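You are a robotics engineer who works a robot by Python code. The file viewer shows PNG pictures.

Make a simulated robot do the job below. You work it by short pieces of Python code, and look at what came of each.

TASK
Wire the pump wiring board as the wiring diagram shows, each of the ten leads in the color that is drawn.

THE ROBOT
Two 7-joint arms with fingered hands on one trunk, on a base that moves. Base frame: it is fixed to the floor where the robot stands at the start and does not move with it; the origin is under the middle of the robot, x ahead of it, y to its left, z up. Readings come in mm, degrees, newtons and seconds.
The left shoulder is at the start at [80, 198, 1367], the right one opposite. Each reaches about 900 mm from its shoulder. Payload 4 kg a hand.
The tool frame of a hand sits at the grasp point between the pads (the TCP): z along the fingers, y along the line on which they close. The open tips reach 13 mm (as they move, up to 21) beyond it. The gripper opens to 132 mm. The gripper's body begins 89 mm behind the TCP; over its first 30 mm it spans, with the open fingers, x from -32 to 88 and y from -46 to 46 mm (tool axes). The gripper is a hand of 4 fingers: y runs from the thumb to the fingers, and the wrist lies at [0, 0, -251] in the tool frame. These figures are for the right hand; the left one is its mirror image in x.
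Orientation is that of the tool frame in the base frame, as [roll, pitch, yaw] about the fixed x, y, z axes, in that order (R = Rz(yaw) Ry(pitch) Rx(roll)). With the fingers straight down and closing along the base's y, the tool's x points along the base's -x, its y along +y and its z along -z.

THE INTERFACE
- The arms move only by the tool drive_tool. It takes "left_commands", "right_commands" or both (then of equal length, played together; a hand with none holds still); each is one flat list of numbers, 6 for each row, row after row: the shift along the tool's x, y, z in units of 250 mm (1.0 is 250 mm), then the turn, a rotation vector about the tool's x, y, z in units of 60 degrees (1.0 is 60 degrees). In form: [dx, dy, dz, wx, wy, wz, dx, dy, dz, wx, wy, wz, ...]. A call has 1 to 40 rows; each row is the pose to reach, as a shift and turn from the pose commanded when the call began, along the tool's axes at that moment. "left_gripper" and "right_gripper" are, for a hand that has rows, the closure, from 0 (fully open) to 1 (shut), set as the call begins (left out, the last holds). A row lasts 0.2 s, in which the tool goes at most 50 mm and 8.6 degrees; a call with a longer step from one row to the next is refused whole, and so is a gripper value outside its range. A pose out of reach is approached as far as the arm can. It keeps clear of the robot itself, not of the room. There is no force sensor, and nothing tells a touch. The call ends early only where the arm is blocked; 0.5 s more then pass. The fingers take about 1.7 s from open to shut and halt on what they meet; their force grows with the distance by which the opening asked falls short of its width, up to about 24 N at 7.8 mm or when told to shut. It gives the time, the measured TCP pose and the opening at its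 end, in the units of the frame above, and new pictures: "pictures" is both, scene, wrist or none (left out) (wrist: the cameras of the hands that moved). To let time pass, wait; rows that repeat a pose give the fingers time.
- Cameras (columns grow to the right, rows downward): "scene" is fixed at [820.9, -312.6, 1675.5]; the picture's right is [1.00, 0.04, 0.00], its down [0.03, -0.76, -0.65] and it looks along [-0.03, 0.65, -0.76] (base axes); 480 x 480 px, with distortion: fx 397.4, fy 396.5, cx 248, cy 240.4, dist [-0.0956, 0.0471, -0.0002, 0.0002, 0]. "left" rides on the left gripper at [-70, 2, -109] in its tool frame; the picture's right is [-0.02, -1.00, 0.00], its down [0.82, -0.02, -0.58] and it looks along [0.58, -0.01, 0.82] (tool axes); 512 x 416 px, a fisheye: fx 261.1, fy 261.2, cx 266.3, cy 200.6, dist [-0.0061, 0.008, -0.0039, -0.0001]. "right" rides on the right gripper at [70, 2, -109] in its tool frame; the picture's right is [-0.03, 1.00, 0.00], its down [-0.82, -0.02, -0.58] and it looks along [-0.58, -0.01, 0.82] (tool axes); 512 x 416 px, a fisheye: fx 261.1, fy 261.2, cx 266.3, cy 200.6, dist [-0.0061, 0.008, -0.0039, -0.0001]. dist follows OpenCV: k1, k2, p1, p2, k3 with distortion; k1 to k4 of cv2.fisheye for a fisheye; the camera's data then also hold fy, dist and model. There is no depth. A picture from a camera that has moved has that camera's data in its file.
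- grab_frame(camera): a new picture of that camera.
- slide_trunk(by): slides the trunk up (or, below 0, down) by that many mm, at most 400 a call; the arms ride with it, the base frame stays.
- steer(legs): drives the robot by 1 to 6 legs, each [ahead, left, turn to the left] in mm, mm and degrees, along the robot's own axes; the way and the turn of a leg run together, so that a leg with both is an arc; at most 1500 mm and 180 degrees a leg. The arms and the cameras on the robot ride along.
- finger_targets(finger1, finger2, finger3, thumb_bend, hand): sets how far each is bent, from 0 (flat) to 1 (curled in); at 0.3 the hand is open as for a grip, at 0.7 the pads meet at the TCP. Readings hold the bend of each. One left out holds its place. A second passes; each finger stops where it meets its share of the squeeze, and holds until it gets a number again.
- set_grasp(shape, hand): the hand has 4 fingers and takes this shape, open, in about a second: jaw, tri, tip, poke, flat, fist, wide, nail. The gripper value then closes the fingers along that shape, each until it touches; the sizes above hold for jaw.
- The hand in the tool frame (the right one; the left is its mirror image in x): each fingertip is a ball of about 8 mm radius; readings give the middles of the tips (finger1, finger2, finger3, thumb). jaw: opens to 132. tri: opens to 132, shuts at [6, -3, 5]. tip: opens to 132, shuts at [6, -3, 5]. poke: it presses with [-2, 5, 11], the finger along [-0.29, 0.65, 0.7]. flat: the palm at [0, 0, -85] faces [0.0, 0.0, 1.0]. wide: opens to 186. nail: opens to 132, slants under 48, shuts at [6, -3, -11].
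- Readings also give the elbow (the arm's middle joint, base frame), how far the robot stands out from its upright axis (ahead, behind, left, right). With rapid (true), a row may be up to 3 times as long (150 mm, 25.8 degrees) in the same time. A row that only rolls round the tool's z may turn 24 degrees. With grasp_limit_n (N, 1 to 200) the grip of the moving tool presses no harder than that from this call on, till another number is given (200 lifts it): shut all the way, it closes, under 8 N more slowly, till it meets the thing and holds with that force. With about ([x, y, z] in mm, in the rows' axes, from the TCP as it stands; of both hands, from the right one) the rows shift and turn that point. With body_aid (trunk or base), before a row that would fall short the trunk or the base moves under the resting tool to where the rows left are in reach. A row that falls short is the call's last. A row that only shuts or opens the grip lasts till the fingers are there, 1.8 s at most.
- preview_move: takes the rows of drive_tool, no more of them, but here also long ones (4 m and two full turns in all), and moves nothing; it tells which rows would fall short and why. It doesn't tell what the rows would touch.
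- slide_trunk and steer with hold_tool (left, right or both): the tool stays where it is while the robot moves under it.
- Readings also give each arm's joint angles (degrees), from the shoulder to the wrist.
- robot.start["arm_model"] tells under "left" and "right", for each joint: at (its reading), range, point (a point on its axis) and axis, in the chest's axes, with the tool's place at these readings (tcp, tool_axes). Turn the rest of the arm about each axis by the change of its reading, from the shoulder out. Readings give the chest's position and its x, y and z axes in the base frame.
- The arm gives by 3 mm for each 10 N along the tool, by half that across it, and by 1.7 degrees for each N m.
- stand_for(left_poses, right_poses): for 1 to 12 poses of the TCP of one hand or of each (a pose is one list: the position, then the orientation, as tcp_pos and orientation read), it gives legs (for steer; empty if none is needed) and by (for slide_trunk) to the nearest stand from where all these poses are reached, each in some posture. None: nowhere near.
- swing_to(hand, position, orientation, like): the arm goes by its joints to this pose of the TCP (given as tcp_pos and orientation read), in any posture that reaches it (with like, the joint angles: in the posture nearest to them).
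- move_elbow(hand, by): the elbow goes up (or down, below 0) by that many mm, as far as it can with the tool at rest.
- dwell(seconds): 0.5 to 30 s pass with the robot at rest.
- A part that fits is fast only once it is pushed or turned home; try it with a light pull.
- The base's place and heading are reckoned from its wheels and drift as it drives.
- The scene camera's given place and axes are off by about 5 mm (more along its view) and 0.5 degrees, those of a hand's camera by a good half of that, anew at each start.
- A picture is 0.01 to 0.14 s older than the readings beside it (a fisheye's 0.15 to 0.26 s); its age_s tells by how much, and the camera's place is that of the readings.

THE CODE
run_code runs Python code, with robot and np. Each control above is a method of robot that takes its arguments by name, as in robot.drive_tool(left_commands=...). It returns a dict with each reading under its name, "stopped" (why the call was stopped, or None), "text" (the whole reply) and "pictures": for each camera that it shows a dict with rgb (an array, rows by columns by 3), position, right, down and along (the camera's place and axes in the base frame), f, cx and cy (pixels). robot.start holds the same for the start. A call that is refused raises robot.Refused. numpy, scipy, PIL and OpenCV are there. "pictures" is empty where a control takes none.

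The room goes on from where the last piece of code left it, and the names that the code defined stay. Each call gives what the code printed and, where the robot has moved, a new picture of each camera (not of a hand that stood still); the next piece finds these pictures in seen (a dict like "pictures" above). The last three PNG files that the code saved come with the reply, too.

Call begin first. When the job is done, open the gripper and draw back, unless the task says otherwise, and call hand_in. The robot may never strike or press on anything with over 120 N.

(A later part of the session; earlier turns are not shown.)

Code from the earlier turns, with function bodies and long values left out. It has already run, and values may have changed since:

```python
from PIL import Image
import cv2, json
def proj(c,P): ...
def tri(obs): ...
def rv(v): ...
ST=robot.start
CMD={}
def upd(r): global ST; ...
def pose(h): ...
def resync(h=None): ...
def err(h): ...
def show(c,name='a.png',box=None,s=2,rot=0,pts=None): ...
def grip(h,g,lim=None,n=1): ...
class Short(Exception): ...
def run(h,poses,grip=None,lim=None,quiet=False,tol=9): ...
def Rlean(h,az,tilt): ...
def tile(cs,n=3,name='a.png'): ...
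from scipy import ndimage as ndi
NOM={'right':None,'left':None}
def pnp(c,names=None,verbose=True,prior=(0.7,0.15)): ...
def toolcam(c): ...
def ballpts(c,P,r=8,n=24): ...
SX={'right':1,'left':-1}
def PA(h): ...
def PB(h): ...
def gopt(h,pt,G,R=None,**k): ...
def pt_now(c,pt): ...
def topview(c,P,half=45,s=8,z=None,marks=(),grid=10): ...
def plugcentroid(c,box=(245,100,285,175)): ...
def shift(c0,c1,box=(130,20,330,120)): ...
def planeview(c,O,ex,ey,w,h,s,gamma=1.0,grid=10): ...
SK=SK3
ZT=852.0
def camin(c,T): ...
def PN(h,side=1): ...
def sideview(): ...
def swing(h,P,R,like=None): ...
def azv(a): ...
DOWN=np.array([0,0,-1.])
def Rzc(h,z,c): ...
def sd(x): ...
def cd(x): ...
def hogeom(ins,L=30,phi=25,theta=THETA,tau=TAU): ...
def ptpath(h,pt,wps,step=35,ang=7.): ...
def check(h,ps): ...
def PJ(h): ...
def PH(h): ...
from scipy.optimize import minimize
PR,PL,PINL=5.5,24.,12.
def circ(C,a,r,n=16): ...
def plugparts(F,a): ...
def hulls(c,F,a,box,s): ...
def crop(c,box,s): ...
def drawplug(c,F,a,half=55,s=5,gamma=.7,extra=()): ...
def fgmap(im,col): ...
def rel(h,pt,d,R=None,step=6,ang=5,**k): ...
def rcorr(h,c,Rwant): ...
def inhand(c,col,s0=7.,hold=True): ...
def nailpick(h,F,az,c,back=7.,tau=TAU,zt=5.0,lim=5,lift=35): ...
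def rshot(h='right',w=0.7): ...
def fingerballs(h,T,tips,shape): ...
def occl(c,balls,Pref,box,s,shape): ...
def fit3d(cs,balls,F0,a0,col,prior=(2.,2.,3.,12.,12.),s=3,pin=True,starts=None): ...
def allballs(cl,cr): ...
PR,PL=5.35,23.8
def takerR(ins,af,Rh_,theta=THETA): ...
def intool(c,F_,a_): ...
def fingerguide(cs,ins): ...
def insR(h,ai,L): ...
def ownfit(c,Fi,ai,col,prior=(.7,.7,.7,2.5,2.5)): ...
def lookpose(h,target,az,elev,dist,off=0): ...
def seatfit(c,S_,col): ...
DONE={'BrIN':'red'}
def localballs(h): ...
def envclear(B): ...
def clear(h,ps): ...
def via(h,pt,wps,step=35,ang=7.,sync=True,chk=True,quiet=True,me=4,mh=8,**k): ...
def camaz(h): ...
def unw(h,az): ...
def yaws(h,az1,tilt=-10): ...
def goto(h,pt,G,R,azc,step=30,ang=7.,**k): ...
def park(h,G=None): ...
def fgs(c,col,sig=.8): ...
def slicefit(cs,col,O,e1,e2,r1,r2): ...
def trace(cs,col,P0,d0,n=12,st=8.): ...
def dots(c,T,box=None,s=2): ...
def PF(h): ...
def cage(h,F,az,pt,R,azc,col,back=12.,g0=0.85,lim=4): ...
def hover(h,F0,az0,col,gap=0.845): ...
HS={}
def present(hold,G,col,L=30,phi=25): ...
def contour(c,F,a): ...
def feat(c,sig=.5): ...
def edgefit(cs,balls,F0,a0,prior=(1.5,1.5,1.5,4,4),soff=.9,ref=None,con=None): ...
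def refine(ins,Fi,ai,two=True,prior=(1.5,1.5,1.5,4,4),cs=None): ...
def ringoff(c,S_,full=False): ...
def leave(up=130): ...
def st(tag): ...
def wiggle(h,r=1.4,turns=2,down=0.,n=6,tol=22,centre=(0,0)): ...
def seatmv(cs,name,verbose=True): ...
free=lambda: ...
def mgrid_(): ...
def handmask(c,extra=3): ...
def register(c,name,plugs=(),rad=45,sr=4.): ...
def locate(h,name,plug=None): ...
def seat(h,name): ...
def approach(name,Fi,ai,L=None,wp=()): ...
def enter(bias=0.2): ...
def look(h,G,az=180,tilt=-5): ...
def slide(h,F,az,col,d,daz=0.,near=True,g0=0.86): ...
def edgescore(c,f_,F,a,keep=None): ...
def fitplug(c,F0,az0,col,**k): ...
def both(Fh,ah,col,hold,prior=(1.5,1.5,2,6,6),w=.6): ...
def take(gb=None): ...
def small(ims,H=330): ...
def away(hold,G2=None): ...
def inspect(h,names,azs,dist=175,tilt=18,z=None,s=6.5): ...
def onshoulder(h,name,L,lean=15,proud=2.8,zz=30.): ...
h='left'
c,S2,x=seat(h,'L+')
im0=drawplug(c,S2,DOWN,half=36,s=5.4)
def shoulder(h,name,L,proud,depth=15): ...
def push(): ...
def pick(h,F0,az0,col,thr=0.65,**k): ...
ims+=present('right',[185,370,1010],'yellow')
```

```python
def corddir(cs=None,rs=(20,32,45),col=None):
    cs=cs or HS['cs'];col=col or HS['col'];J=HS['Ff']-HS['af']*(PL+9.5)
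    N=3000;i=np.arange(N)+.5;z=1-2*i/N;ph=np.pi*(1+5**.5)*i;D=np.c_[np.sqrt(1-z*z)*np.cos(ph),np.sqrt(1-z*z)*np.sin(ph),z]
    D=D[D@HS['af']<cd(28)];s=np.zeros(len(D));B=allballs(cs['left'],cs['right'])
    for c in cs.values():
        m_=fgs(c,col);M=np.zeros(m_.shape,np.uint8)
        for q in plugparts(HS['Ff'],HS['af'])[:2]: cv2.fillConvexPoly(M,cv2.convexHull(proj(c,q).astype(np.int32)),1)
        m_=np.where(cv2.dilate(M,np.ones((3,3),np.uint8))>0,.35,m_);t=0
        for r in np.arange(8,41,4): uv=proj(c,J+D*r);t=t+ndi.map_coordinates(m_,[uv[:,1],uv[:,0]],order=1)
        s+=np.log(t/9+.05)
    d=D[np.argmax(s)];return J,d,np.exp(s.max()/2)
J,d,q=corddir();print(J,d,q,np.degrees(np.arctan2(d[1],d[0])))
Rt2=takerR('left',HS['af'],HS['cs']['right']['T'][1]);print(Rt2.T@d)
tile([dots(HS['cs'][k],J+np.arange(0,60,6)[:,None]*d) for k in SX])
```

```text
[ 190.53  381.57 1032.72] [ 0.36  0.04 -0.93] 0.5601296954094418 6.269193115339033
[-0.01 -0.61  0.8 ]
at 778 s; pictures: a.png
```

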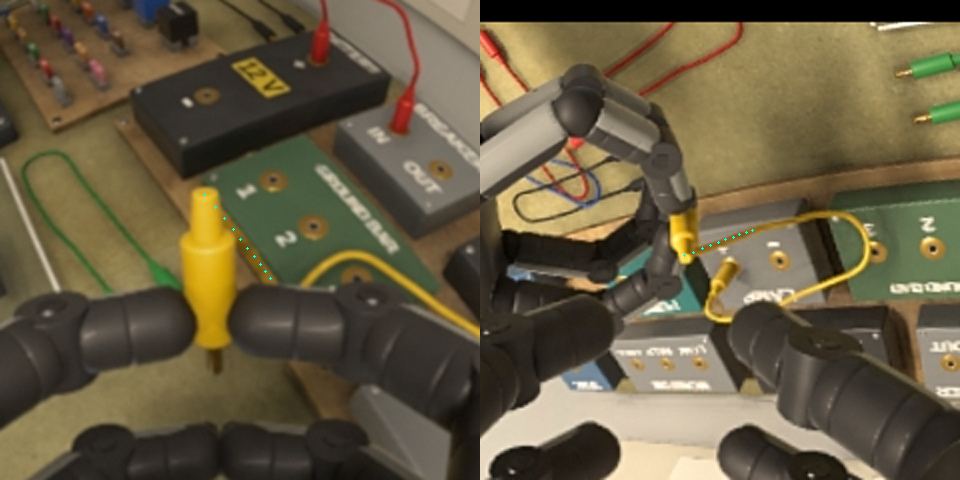

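```python
def shiftho(d):
    hold,ins=HS['hold'],HS['ins']
    order=[hold,ins] if d[2]<=0 else [ins,hold]
    for k in order:
        pt=PH(k) if k==hold else PJ(k);P0,R0=pose(k);via(k,pt,[(P0+R0@pt+np.array(d,float),None)],step=12,mh=0)
    cs,Ff,af,sc,Fh,ah=both(HS['Fh'],HS['ah'],HS['col'],hold);HS.update(cs=cs,Ff=Ff,af=af,Fh=Fh,ah=ah);print('held',sc,Fh,ah)
def cordcheck():
    J,d,q=corddir();ins=HS['ins'];Rt2=takerR(ins,HS['af'],HS['cs'][HS['hold']]['T'][1]);dt=Rt2.T@d
    Jt=Rt2.T@(J-(HS['Ff']-HS['af']*19));pts=Jt+np.arange(0,45,2)[:,None]*dt
    # distance of the cord from the swept fingertips of the near pair
    m_=min(np.hypot(p_[0],max(p_[2]-1,0)) if 7<abs(p_[1])<30 else 99 for p_ in pts)
    print('cord',d,'in taker',dt*[-SX[ins],1,1],'q',round(q,2),'room',round(m_,1));return m_
shiftho([-22,12,-48]);cordcheck()
```

```text
held [0.73 0.86] [12.63 -1.   -5.92] [-0.99  0.01  0.17]
cord [ 0.61 -0.16 -0.78] in taker [ 0.32 -0.48  0.82] q 0.72 room 10.5
at 782 s; pictures: scene, right, left
```

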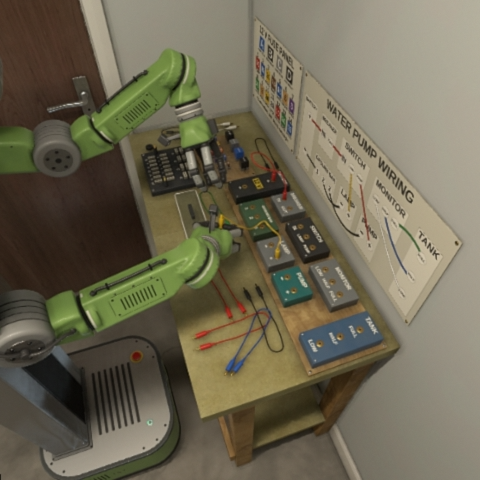

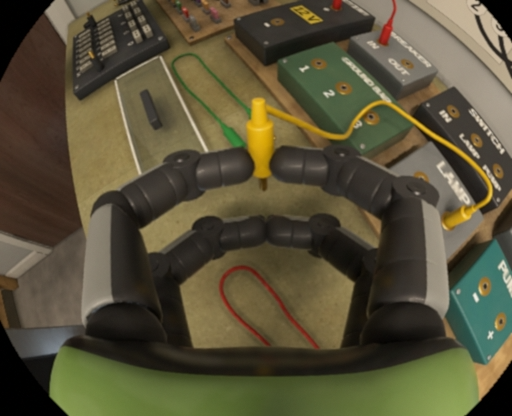

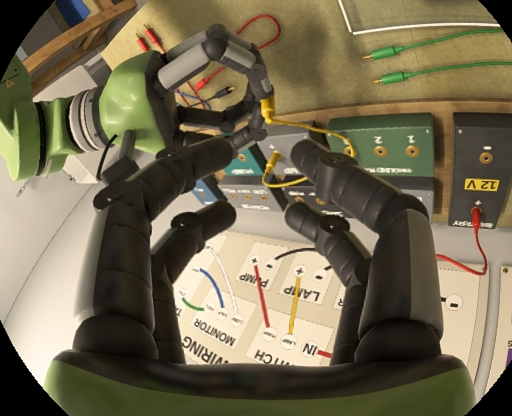

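```python
ims=take();tile(small(ims));away('right')
ims+=[approach('SwL',HS['Fi'],HS['ai'],wp=[[200,385,1010],[300,365,1010]])];tile(small(ims),4)
```

```text
at [ 0.55  0.46 -0.44] seen [ 1.3   1.02 -1.35] [0.92]
refined [-24.7   -1.72  20.58] [-0.36  0.01  0.93] [0.89 0.69] [-0.63 -0.07] tip [-29.06  -1.61  31.76]
span 22.3 offset 0.0 grasp from front 18.3
refined [-25.71  -1.45  20.77] [-0.38  0.    0.92] [0.81] [] tip [-30.27  -1.42  31.86]
hover [ 0.   -0.37 12.46] [-0.02  0.02 -1.  ]
at 809 s; pictures: scene, right, left, a.png
```

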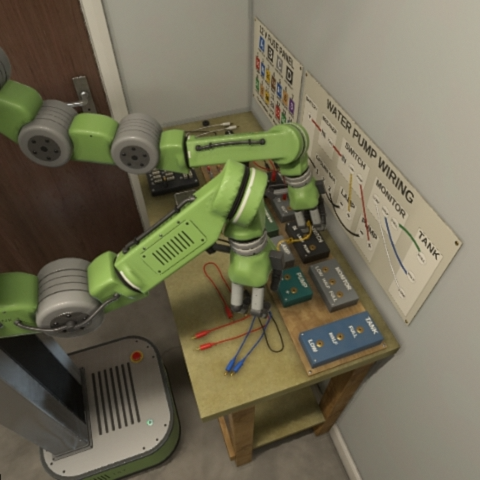

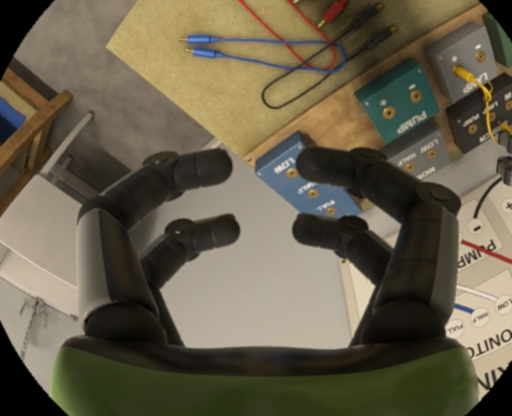

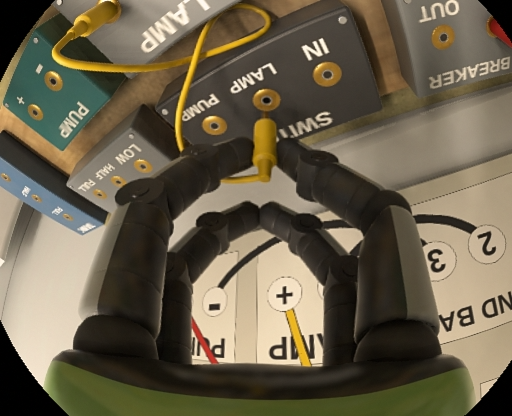

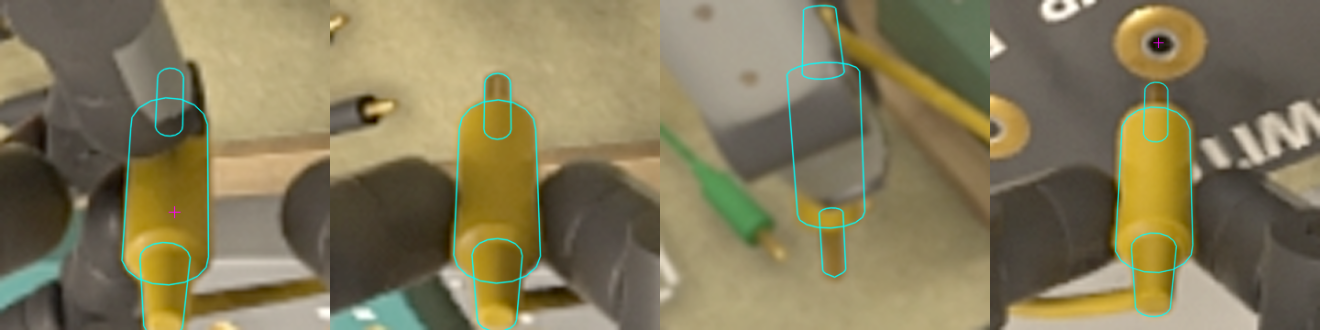

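```python
def plugin():
    ims=enter();tile(small(ims))
    if HS['d3'][2]>-1.0 or HS['d2'][2]>-2.2: raise Short()
    ims+=push();tile(small(ims));leave();return ims
ims=plugin();c=rshot('left');tile(small(ims,416)+[c],4)
```

```text
over [ 0.12 -0.09  1.95]
refined [-26.39  -2.35  21.16] [-0.41 -0.03  0.91] [0.52] [] tip [-31.28  -2.69  32.11]
entered: by hand [ 0.58  0.85 -3.78] by plug [ 0.5   2.37 -4.39]
gave 0.7
SwL proud 3.0 tilt -2 -1 shift 0.1 0.1 26.6
shoulder gave 0.6
SwL proud 6.3 tilt -3 -3 shift 0.0 0.0 35.8
shoulder gave 1.2
SwL proud -0.9 tilt 3 1 shift 0.0 0.1 27.8
at 859 s; pictures: scene, left
```

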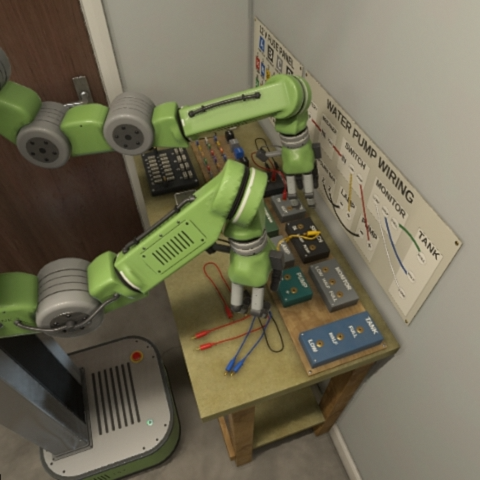

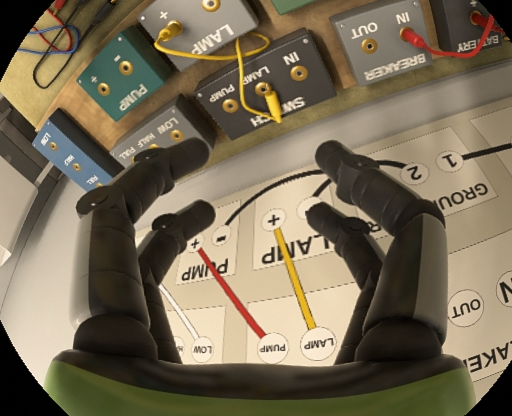

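View /workdir/runs/start0/a.png

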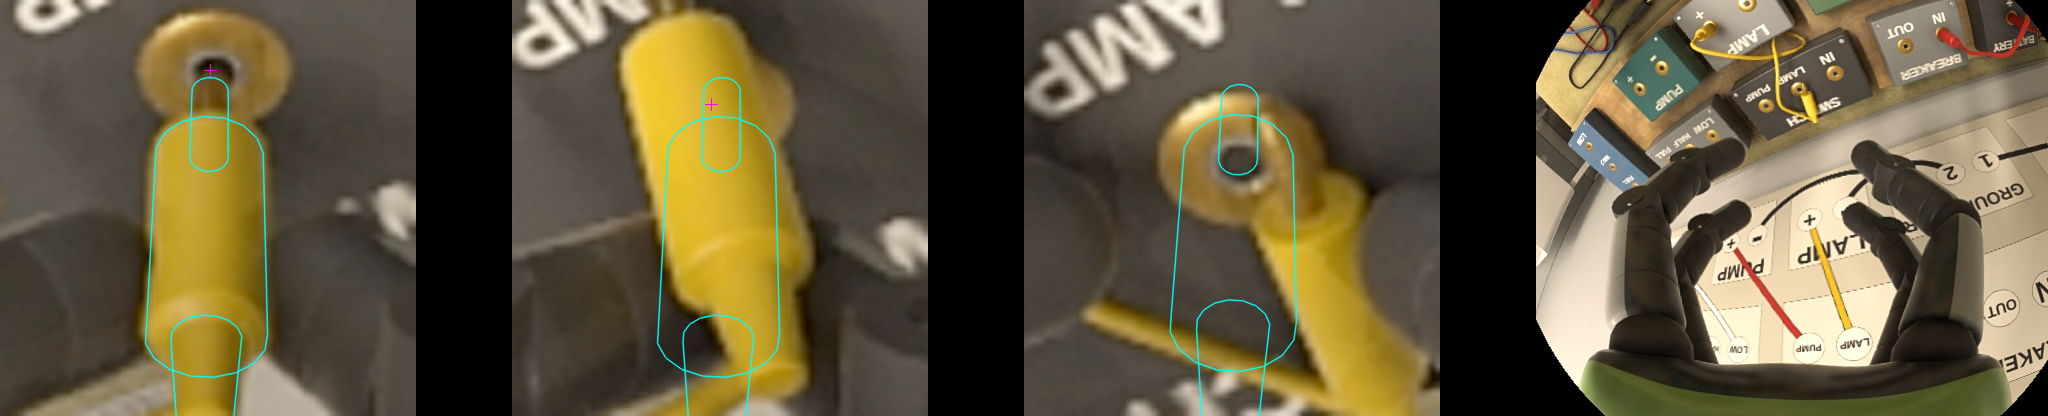

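```python
del DONE['SwL']
def tile(cs,n=3,name='a.png'):
    ims=[np.array(c) if not isinstance(c,dict) else c['rgb'] for c in cs]
    H=max(i.shape[0] for i in ims);W=max(i.shape[1] for i in ims);n=max(1,min(n,len(ims),1600//W))
    ims=[np.pad(i,((0,H-i.shape[0]),(0,W-i.shape[1]),(0,0))) for i in ims]
    while len(ims)%n: ims.append(np.zeros_like(ims[0]))
    Image.fromarray(np.vstack([np.hstack(ims[i:i+n]) for i in range(0,len(ims),n)])).save(name)
grip('left',0.2,lim=200);cs=[]
for G_,L_ in [([330,380,1000],-20),([320,300,1000],0),([290,350,985],-50)]:
    via('left',PJ('left'),[(G_,Rlean('left',L_,14))],step=20);cs.append(pnp(rshot('left'),free(),verbose=False))
tile([topview(c,[350,340],90,2.9,z=897,grid=20) for c in cs])
```

```text
at 868 s; pictures: scene, left, a.png
```

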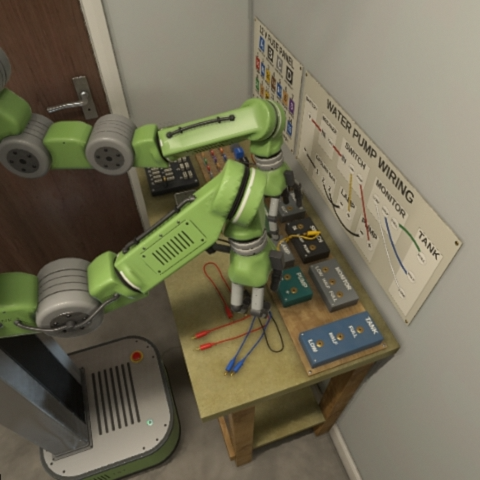

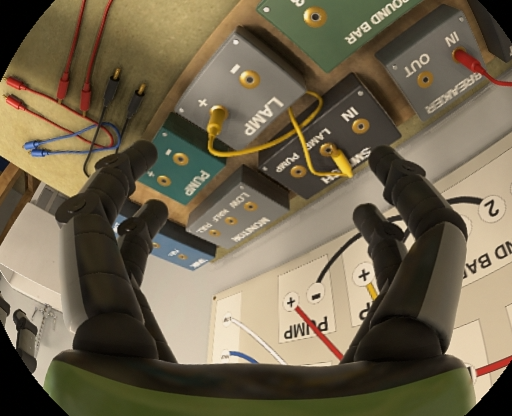

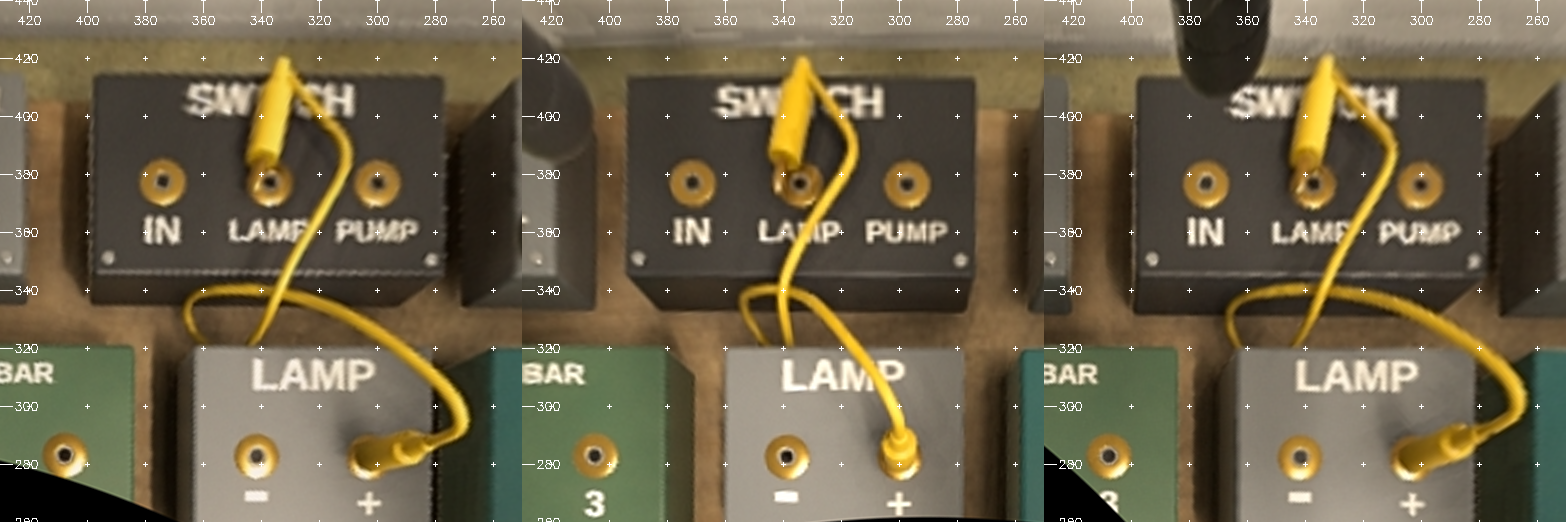

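```python
for n_ in (405,395,385,375,365,355,345,335):
    print(slicefit(cs,'yellow',[n_,0,0],[0,1,0],[0,0,1],(305,331 if n_>370 else 345),(885,935)))
```

```text
(array([405.  , 330.24, 902.46]), np.float32(0.4))
(array([395.  , 318.55, 899.13]), np.float32(0.22))
(array([385.  , 317.22, 905.86]), np.float32(0.29))
(array([375.  , 323.15, 915.98]), np.float32(0.17))
(array([365.  , 329.13, 931.05]), np.float32(0.2))
(array([355.  , 331.43, 933.78]), np.float32(0.2))
(array([345.  , 341.36, 886.96]), np.float32(0.4))
(array([335.  , 337.29, 904.68]), np.float32(0.66))
at 868 s; pictures: none, as the robot has not moved
```

```python
def fgs(c,col,sig=.6):
    f=c['rgb'].astype(np.float32);R,G,B=f[...,0],f[...,1],f[...,2];m=f.mean(-1)+25
    v={'yellow':(np.minimum(R*.85,G)-B)/m-.28,'red':(R-np.maximum(G,B))/m-.3,'green':(G-np.maximum(R,B))/m*2-.1,'blue':(B-R)/m,'black':(75-f.mean(-1))/90,'white':(B-120)/150}[col]
    return ndi.gaussian_filter(np.clip(v/.45,0,1),sig)
for n_ in (405,395,385,375,365,355,345,335):
    print(slicefit(cs,'yellow',[n_,0,0],[0,1,0],[0,0,1],(305,327 if n_>370 else 345),(885,935)))
T=trace(cs,'yellow',[405,324,901],[-1,-.6,.3],11,7);print(T)
tile([dots(c,T) for c in cs])
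```

```text
(array([405.  , 323.45, 896.34]), np.float32(0.55))
(array([395.  , 318.9 , 899.82]), np.float32(0.62))
(array([385.  , 316.41, 905.  ]), np.float32(0.73))
(array([375.  , 317.22, 907.08]), np.float32(0.65))
(array([365.  , 323.11, 911.06]), np.float32(0.51))
(array([355.  , 330.55, 928.22]), np.float32(0.58))
(array([345.  , 342.14, 887.37]), np.float32(0.89))
(array([335.  , 337.03, 905.05]), np.float32(0.99))
[[405.   324.   901.  ]
 [398.56 321.58 899.69]
 [392.73 317.78 900.42]
 [386.51 315.42 902.59]
 [379.89 315.43 904.87]
 [373.72 317.68 907.28]
 [367.85 320.82 909.46]
 [362.12 324.46 911.17]
 [356.34 327.89 913.12]
 [350.26 331.19 912.06]
 [344.39 334.85 910.95]
 [337.99 336.7  908.81]]
at 868 s; pictures: a.png
```

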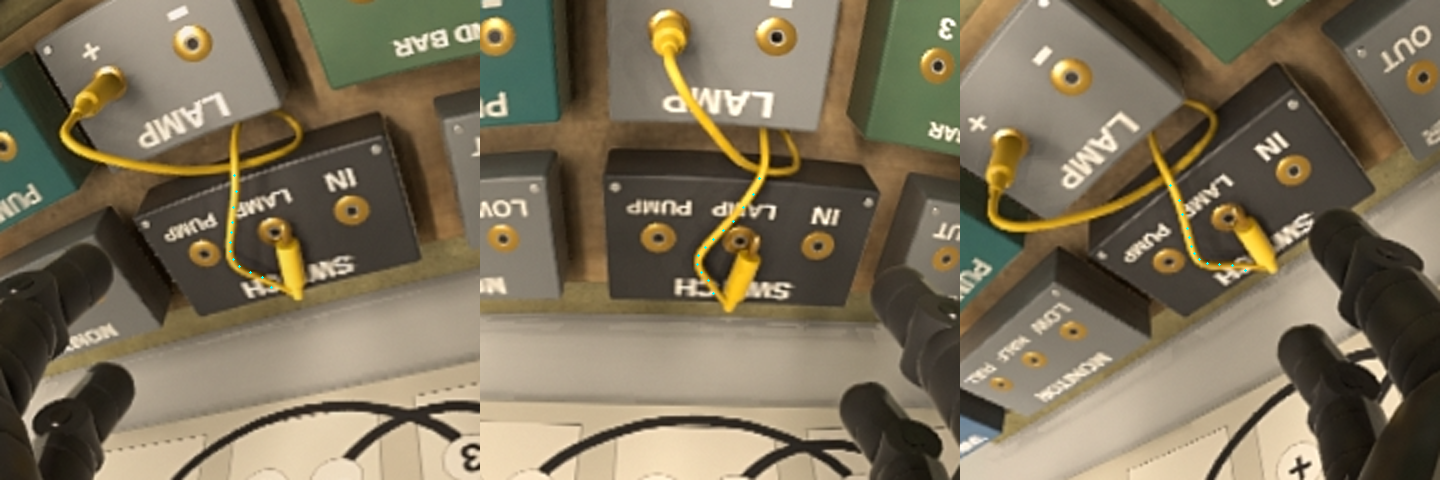

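```python
h='left';Gc=np.array([358.,326.8,912.0]);Rc=Rlean(h,-31,16);pt=PJ(h)
grip(h,0.84,lim=200);via(h,pt,[(Gc-Rc[:,2]*60,Rc),(Gc-Rc[:,2]*18,Rc)],step=15,me=0)
c3=pnp(rshot(h),free(),verbose=False)
Gc,sc=slicefit(cs+[c3],'yellow',Gc,Rc[:,1],Rc[:,2],(-6,6),(-7,7));print(Gc,sc)
rel(h,pt,Gc+Rc[:,2]*1.5-pt_now(c3,pt),step=5)
grip(h,1.0,lim=10);grip(h,1.0);print(ST[h+'_fingertips'])
rel(h,pt,[-5,3,40],step=6);c4=rshot(h)
via(h,pt,[([320,350,1000],None)],step=10);c5=rshot(h)
tile([c4,c5])
```

```text
[358.35 326.55 910.51] 0.55
[[-18.2, 8.5, 6.1], [18.0, 4.6, 6.3], [18.2, -5.3, 6.1], [-17.1, -3.0, 5.9]]
at 882 s; pictures: scene, left, a.png
```

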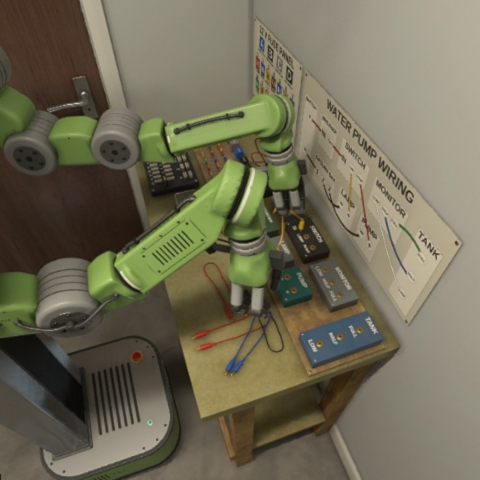

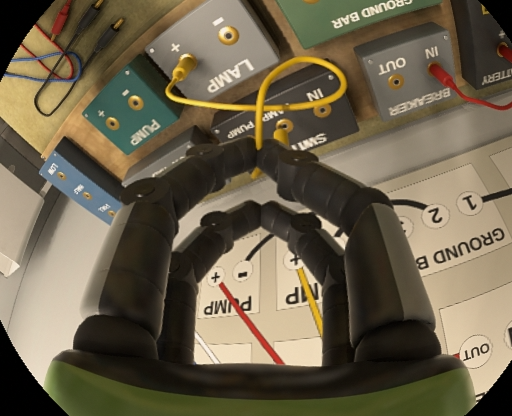

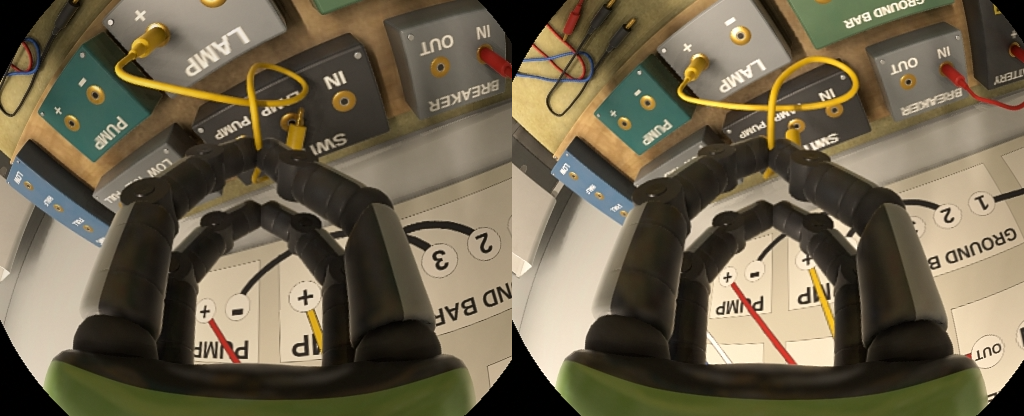

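```python
via(h,pt,[([260,410,1005],Rlean(h,-60,16)),([185,420,985],Rlean(h,-100,16))],step=12,ang=5)
grip('right',0.2,lim=200);goto('right',PJ('right'),[150,230,930],Rlean('right',85,25),265)
cl=rshot('left');cr=rshot('right');show(cr,'a.png',(130,100,400,330),3,180)
```

```text
at 893 s; pictures: scene, right, left, a.png
```

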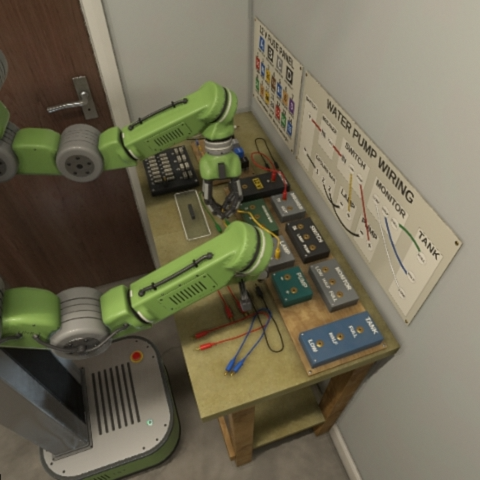

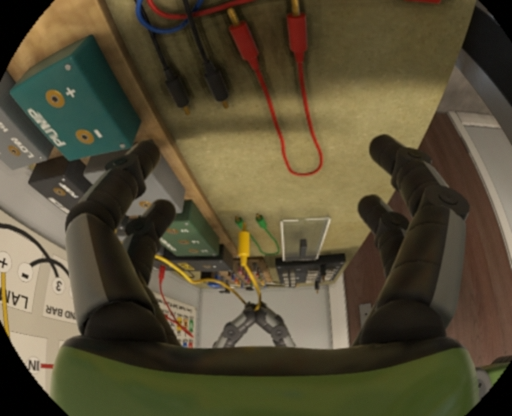

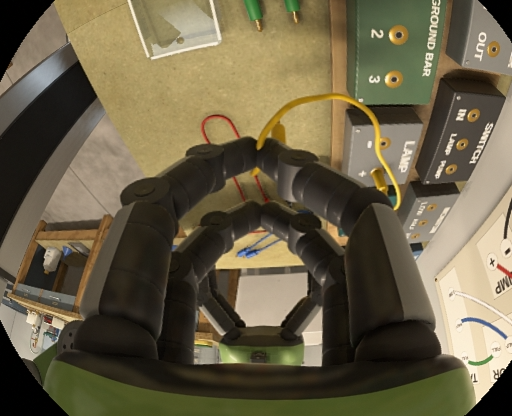

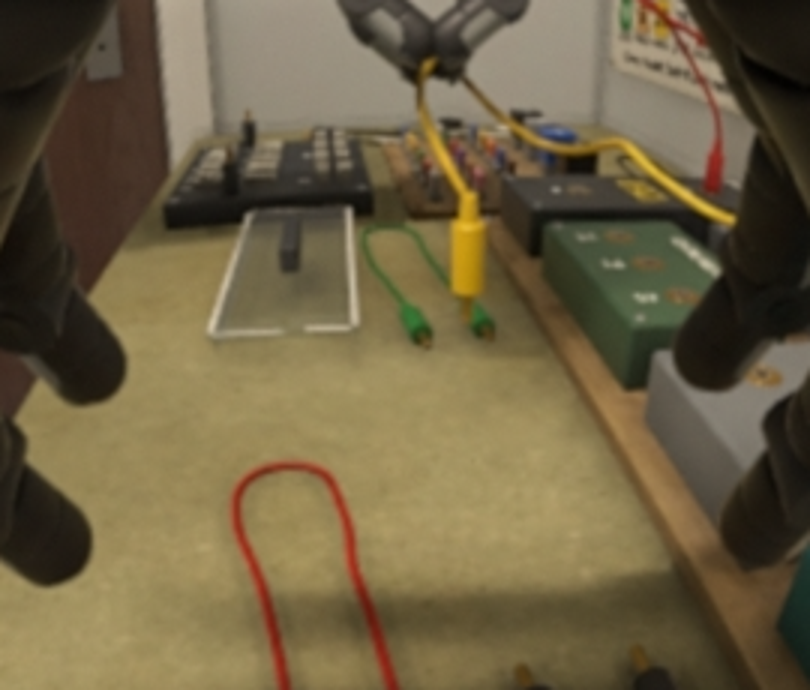

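```python
P_,res=tri([(cr,(244,246)),(cl,(278,140))]);print(P_,res)
Ff,af,sc,_=edgefit([cr],None,P_-[0,0,12],DOWN,(5,5,5,2,2));print(Ff,sc)
tipw=Ff+DOWN*12
park('right')
rel(h,pt,[176-tipw[0],325-tipw[1],0],step=6);upd(robot.dwell(seconds=1.5))
rel(h,pt,[0,0,ZT+1-tipw[2]],step=5)
for k in range(1,7):
    a0,a1=np.radians(15*(k-1)),np.radians(15*k);rel(h,pt,[0,44*(np.sin(a1)-np.sin(a0))+1,44*(np.cos(a1)-np.cos(a0))-1.3],step=4)
c4=rshot(h);print(pt_now(c4,pt))
grip(h,0.7,lim=200);rel(h,pt,-CMD[h][1][:,2]*90,step=10);park('left')
c=look('right',[150,330,960],150);Image.fromarray(topview(c,[170,330],110,2.8,grid=20)).save('a.png')
```

```text
[186.34 378.91 924.33] [array([ 0.1, -0. ]), array([0.2, 0. ])]
[186.52 377.19 913.15] [0.79]
[172.55 415.94 884.38]
at 919 s; pictures: scene, right, left, a.png
```

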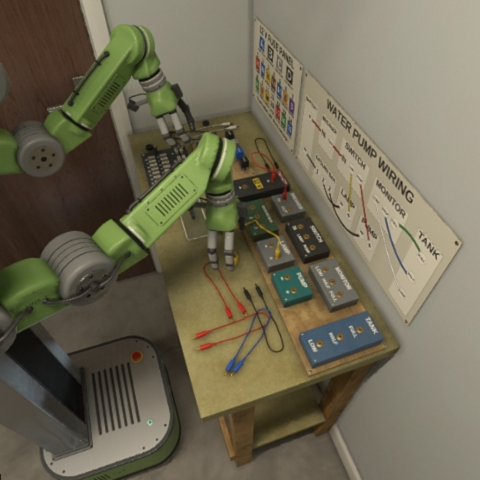

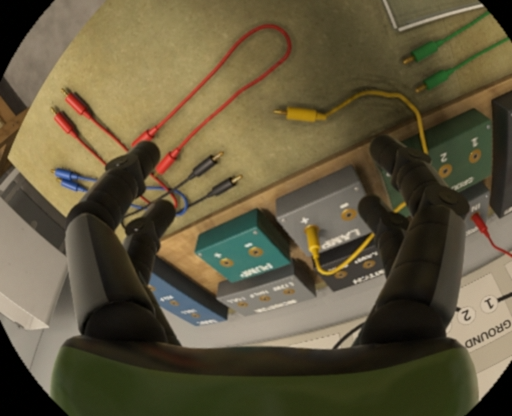

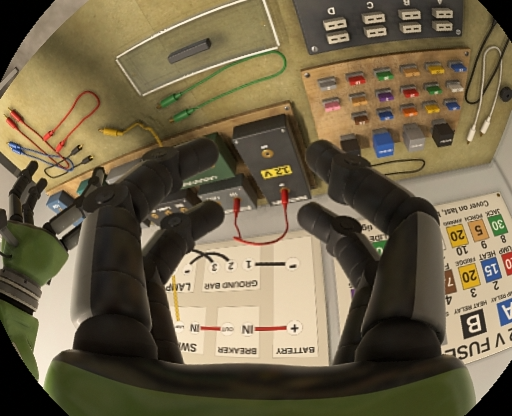

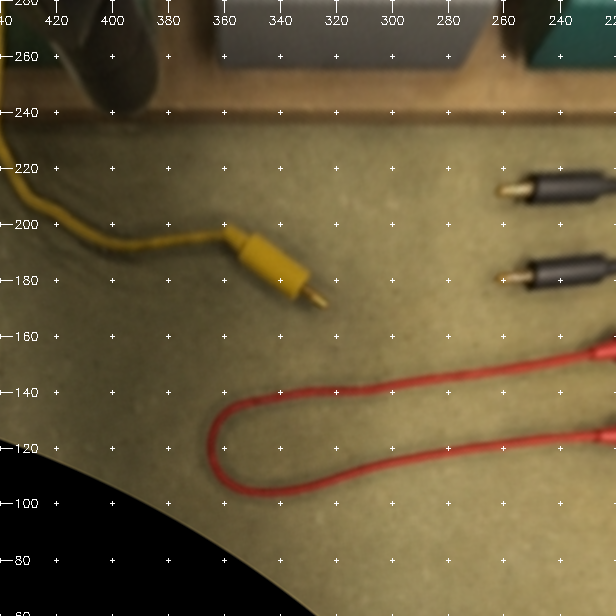

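```python
def pivotfit(c,Fi,ai,wide=1.):
    "own-camera refit: the plug mostly pivots about the pads"
    h=c['hand'];tc=toolcam(c);f_=feat(tc);C=Fi-ai*((Fi-PJ(h))@ai);s0=(Fi-C)@ai;ex=np.cross([0,1.,0],ai);ex/=np.linalg.norm(ex)
    pr=np.array([5,4,.9,.5,.45])*wide
    def un(x):
        a=rv(np.radians(x[0])*np.array([0,1.,0]))@rv(np.radians(x[1])*ex)@ai;return C+[0,x[2],0]+ex*x[4]+a*(s0+x[3]),a
    cost=lambda x:-1.2*edgescore(tc,f_,*un(x))+.5*np.sum((x/pr)**2)
    rng=np.random.default_rng(2);best=None
    for x in sorted([np.zeros(5)]+[rng.normal(size=5)*pr for _ in range(200)],key=cost)[:2]:
        for st in(.5,.2): r=minimize(cost,x,method='Nelder-Mead',options=dict(initial_simplex=np.r_[[x],x+np.diag(pr*st)],xatol=.03,fatol=1e-3,maxfev=250));x=r.x
        if best is None or r.fun<best.fun: best=r
    F,a=un(best.x);return F,a,edgescore(tc,f_,F,a)/contour(tc,F,a)[2].sum(),best.x
def approach(name,Fi,ai,L=None,wp=()):
    ins=HS['ins'];L=SX[ins]*HS['L'] if L is None else L;S_=SK[name];tip=Fi+ai*PINL;Ri=insR(ins,ai,L)
    grip(ins,1.0,lim=16,n=2);P0,R0=pose(ins);G0=P0+R0@tip
    wp=list(wp) or [np.r_[(G0[:2]+S_[:2])/2,max(G0[2],985)]]
    via(ins,tip,[(w_,Ri) for w_ in wp]+[(S_+[0,0,60],Ri),(S_+[0,0,16],Ri)],step=15,ang=5,me=0)
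    c,S2=locate(ins,name,(Fi,ai));Fi,ai,sc,x=pivotfit(c,Fi,ai)
    HS.update(name=name,Fi=Fi,ai=ai,Li=L,c=c,S2=S2,sc0=sc);P,R=c['T'];print('hover',P+R@(Fi+ai*PINL)-S2,R@ai,'fit',round(sc,2),x)
    return drawplug(c,P+R@Fi,R@ai,half=50,s=4.2,extra=[S2])
def enter(bias=0.5):
    ins,name,Fi,ai,L,c,S2=[HS[k] for k in('ins','name','Fi','ai','Li','c','S2')];tip=Fi+ai*PINL;Ri=insR(ins,ai,L);w_=azv(L)
    for it in range(6):
        P,R=c['T'];tz=5 if it==0 else 1.6;e=S2+[0,0,tz]+w_*bias-(P+R@tip)
        if it>1 and np.linalg.norm(e[:2])<.5 and abs(e[2])<1.0: break
        rel(ins,tip,e*(1 if it<2 else .8),rcorr(ins,c,Ri) if it==0 else None,step=3);c,S2=locate(ins,name,(Fi,ai))
        if it==0: Fi,ai,sc,x=pivotfit(c,Fi,ai,.6);tip=Fi+ai*PINL;HS['sc0']=sc
    P,R=c['T'];d=P+R@tip-S2;print('over',d);ims=[drawplug(c,P+R@Fi,R@ai,half=40,s=5.2,extra=[S2])]
    P0,R0=CMD[ins];ps=[];N=12;drop=d[2]+2.0
    for k in range(1,N+1):
        r=0 if k<3 else min(.5+.12*k,1.5);a_=2*np.pi*k/5;ps.append((P0+[r*np.cos(a_),r*np.sin(a_),-drop*min(k/5,1)],R0))
    ps+=[(P0+[0,0,-drop],R0)]*2;run(ins,ps,quiet=True);good=True
    for dz in(0,-2.5):
        if dz: rel(ins,tip,[0,0,dz],step=1.3)
        c,S2=locate(ins,name,(Fi,ai));P,R=c['T'];d2=P+R@tip-S2;F2,a2,sc,x=pivotfit(c,Fi,ai,1.3);d3=P+R@(F2+a2*PINL)-S2
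        print('  in: hand',d2,'plug',d3,'fit',round(sc,2),x[:2])
        if sc<HS['sc0']*.8 or np.linalg.norm(d3[:2])>2.4 or abs(x[0])>7: good=False;break
    if good and (d3[2]>-1.6 or d2[2]>-2.4): good=False
    HS.update(c=c,S2=S2,d3=d3,d2=d2,Fi=Fi,ai=ai,good=good,F2=F2,a2=a2);return ims+[drawplug(c,P+R@F2,R@a2,half=40,s=5.2,extra=[S2])]
def push():
    ins,name=HS['ins'],HS['name'];pt=PJ(ins);DONE[name]=HS['col']
    grip(ins,1.0,lim=200,n=3);d=PINL+(HS['d2'][2]+HS['d3'][2])/2+11
    rel(ins,pt,[0,0,-d+2],step=1.5,tol=22);wiggle(ins,1.0,1,2.);e=err(ins)[0][2]
    if e<3.5: print('no resistance',e);del DONE[name];raise Short()
    rel(ins,pt,[0,0,np.clip(e-2.5,0,14)],step=3,tol=22);grip(ins,0.86,lim=200);print('gave',round(e,1));c,S2,x=seat(ins,name)
    if x[0]>5.5: tile([drawplug(c,S2,DOWN,half=40,s=5.2)]);raise Short()
    for dep in(15,18):
        if x[0]<0.0 and dep==15 or x[0]<0.5 and dep>15: break
        c,S2,x=shoulder(ins,name,HS['Li'],x[0],dep)
    HS['proud']=x[0];return [drawplug(c,S2,DOWN,half=40,s=5.2)]
def plugin(ims=()):
    ims=list(ims)+enter();tile(small(ims),4)
    if not HS['good']: raise Short()
    ims+=push();tile(small(ims),4);leave();return ims
ims=pick('right',[177,333],233,'yellow',back=6.5)
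ims+=present('right',[168,385,968],'yellow');tile(small(ims),4);cordcheck()
```

```text
plug [177.9  332.82 857.35] 232.5 0.81
above [-1.99  1.53  1.15] down [-0.13  0.87 -0.75]
span 23.4 -> 22.1
held [0.68 0.89] [11.77 -0.25 -6.42] [-0.99 -0.03  0.1 ]
cord [-0.06  0.03 -1.  ] in taker [-0.37 -0.48  0.8 ] q 0.45 room 0.6
at 943 s; pictures: scene, right, left, a.png
```

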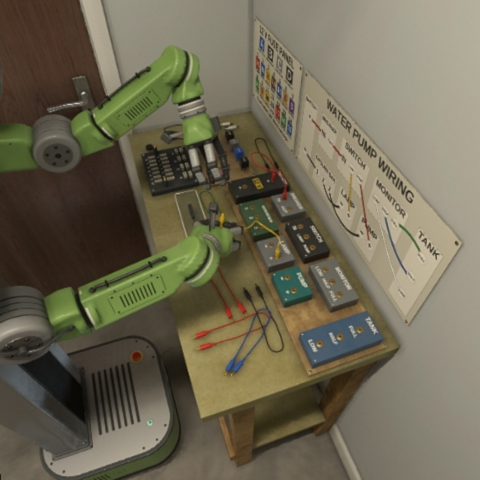

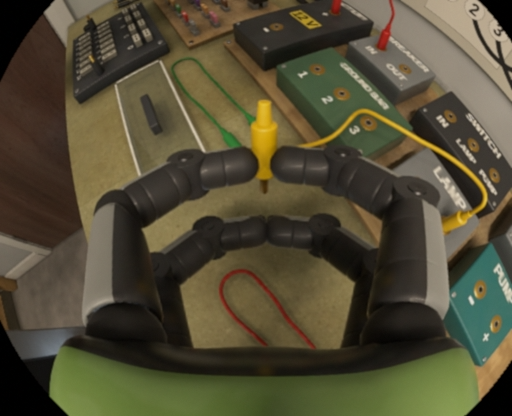

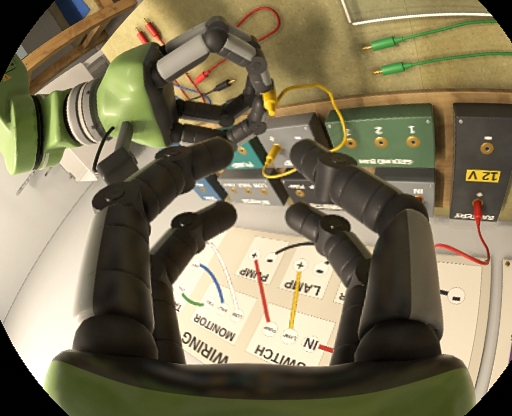

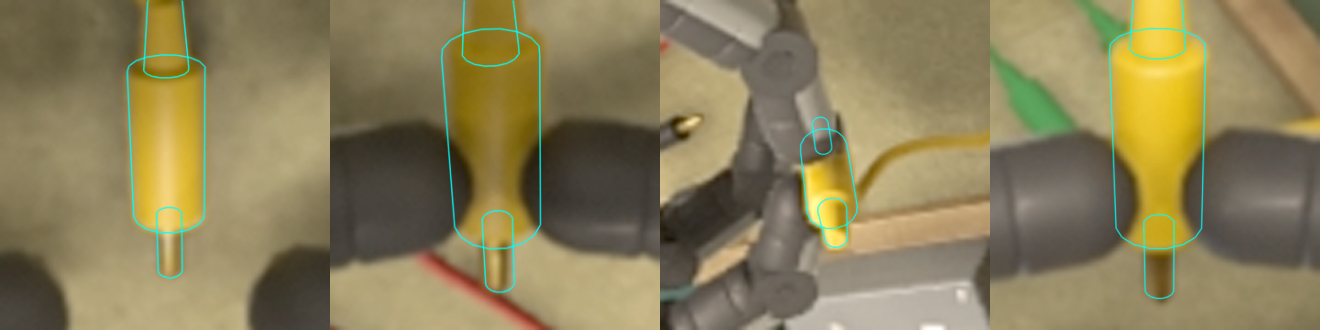

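```python
def shiftho(d):
    hold,ins=HS['hold'],HS['ins'];d=np.array(d,float)
    toward=d@(pose(ins)[0]-pose(hold)[0])>0 or d[1]*SX[hold]>0
    for k in([ins,hold] if toward else [hold,ins]):
        pt=PH(k) if k==hold else PJ(k);P0,R0=pose(k);via(k,pt,[(P0+R0@pt+d,None)],step=12,mh=0)
    cs,Ff,af,sc,Fh,ah=both(HS['Fh'],HS['ah'],HS['col'],hold);HS.update(cs=cs,Ff=Ff,af=af,Fh=Fh,ah=ah);print('held',sc,Fh,ah)
shiftho([-15,115,5]);cordcheck()
```

```text
held [0.79 0.87] [11.65  0.13 -5.88] [-0.99 -0.04  0.1 ]
cord [ 0.62 -0.34 -0.71] in taker [ 0.45 -0.36  0.82] q 0.71 room 14.5
at 949 s; pictures: scene, right, left
```

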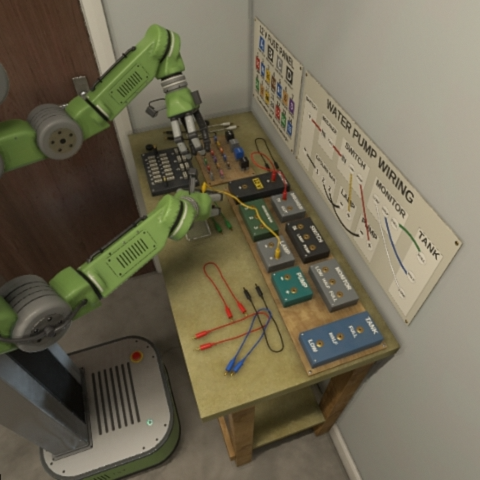

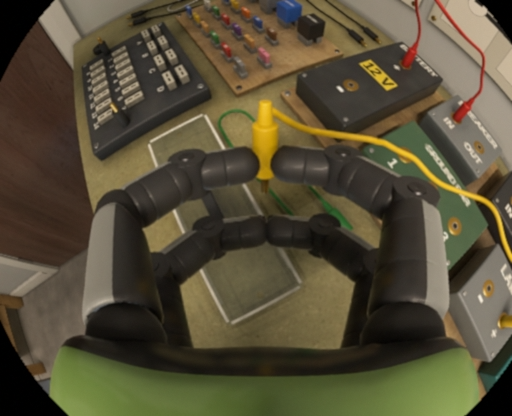

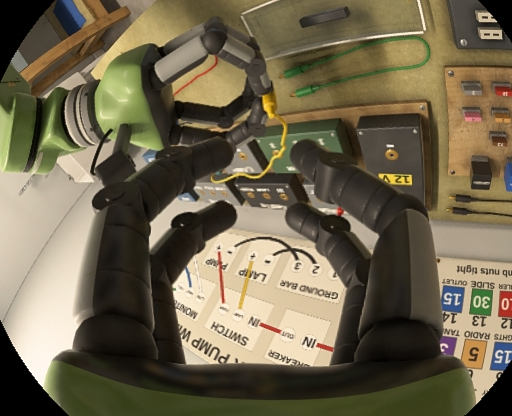

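```python
ims=take();tile(small(ims));away('right')
ims=ims[1:]+[approach('SwL',HS['Fi'],HS['ai'],wp=[[190,470,1020],[300,380,1040]])];ims+=enter();tile(small(ims),5);print(HS['good'])
```

```text
at [-1.2   0.61  0.5 ] seen [-0.72  0.09  0.14] [0.87]
refined [-25.78  -0.07  20.61] [-0.37 -0.03  0.93] [0.87 0.7 ] [-0.45 -0.33] tip [-30.26  -0.42  31.74]
span 22.9 offset 0.9 grasp from front 18.8
hover [-2.26 -3.61 17.27] [-0.09 -0.13 -0.99] fit 0.59 [-1.44 -8.86 -0.38  0.26 -0.19]
over [ 0.39 -0.56  1.12]
  in: hand [ 0.75 -0.83 -1.4 ] plug [ 0.23 -0.44 -1.07] fit 0.55 [-1.5  -0.41]
  in: hand [ 0.36  0.32 -4.5 ] plug [-1.45  2.16 -4.55] fit 0.52 [-4.6  -0.09]
False
at 987 s; pictures: scene, right, left, a.png
```

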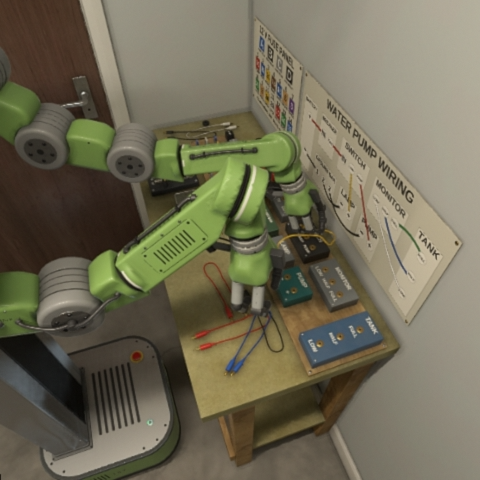

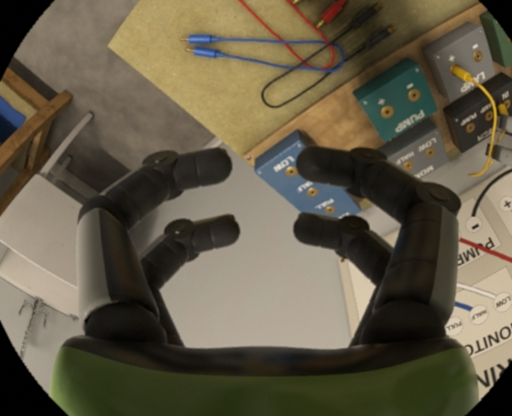

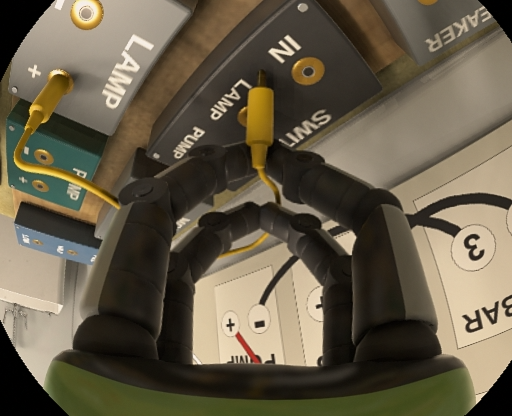

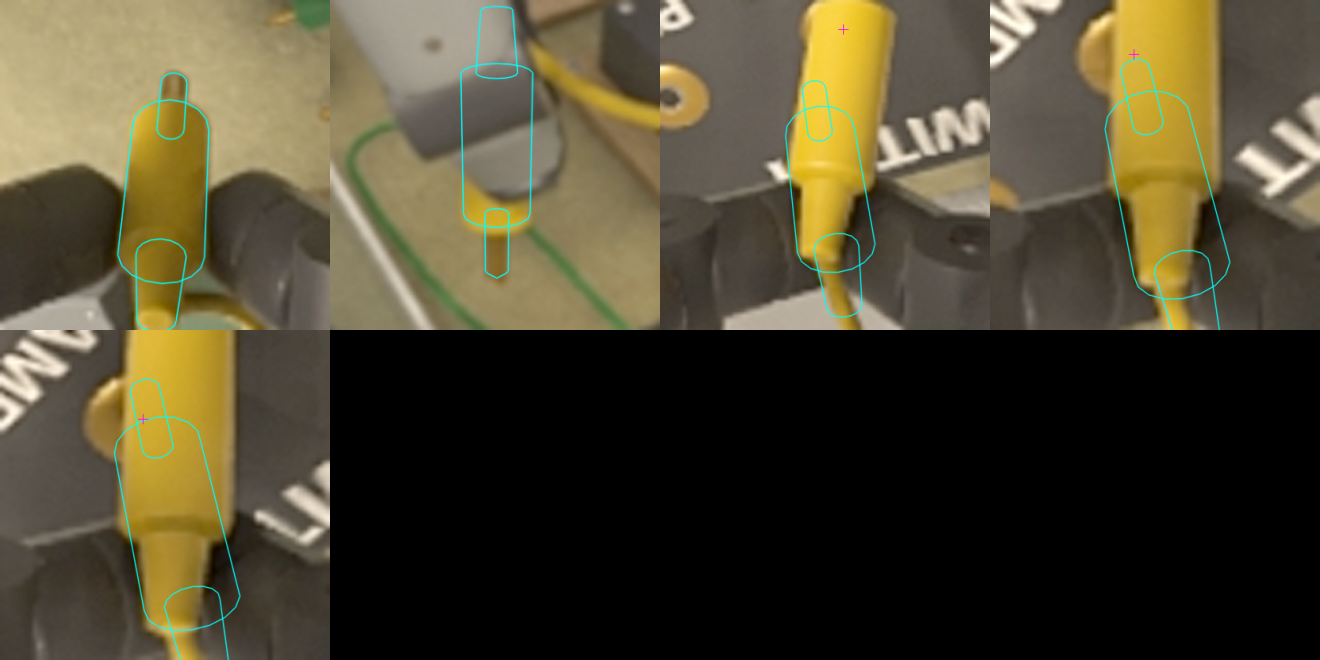

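```python
h='left';pt=PJ(h);print(ST['left_fingertips'])
rel(h,pt,[0,0,30],step=5);P0,R0=CMD[h];via(h,pt,[(None,Rlean(h,-30,25))],step=6,ang=3);upd(robot.dwell(seconds=2))
grip('right',0.2,lim=200)
def sidecam(h,target,az,elev,dist,tilt=8):
    C=np.array(target,float)+(azv(az)*cd(elev)+[0,0,sd(elev)])*dist;R=Rlean(h,az+180,tilt);P=C-R@NOM[h][0]
    goto(h,np.zeros(3),P,R,az,mh=25,me=20);return P
print(sidecam('right',SK['SwL'],245,33,300,10))
cl=pnp(rshot('left'),free());cr=pnp(rshot('right'),free())
uv=proj(cr,SK['SwL']+[0,0,25]);tile([show(cl,None,(200,50,330,200),4),show(cr,None,(uv[0]-45,uv[1]-45,uv[0]+45,uv[1]+45),6.6)])
```

```text
[[-17.9, 4.0, 2.2], [17.5, 4.8, 3.5], [17.7, -5.8, 4.8], [-17.8, -4.7, 3.3]]
[312.43 186.12 960.02]
pnp ['BrOUT', 'SwIN', 'SwP', 'MHALF', 'P-', 'P+'] [ 0.4  -0.93  0.22 -0.09 -0.   -0.14] res 0.13
pnp ['MLOW', 'MHALF', 'MFULL', 'TFULL', 'P-', 'P+'] [-0.94  0.84 -0.06 -0.04  0.03 -0.05] res 0.37
at 999 s; pictures: scene, right, left, a.png
```

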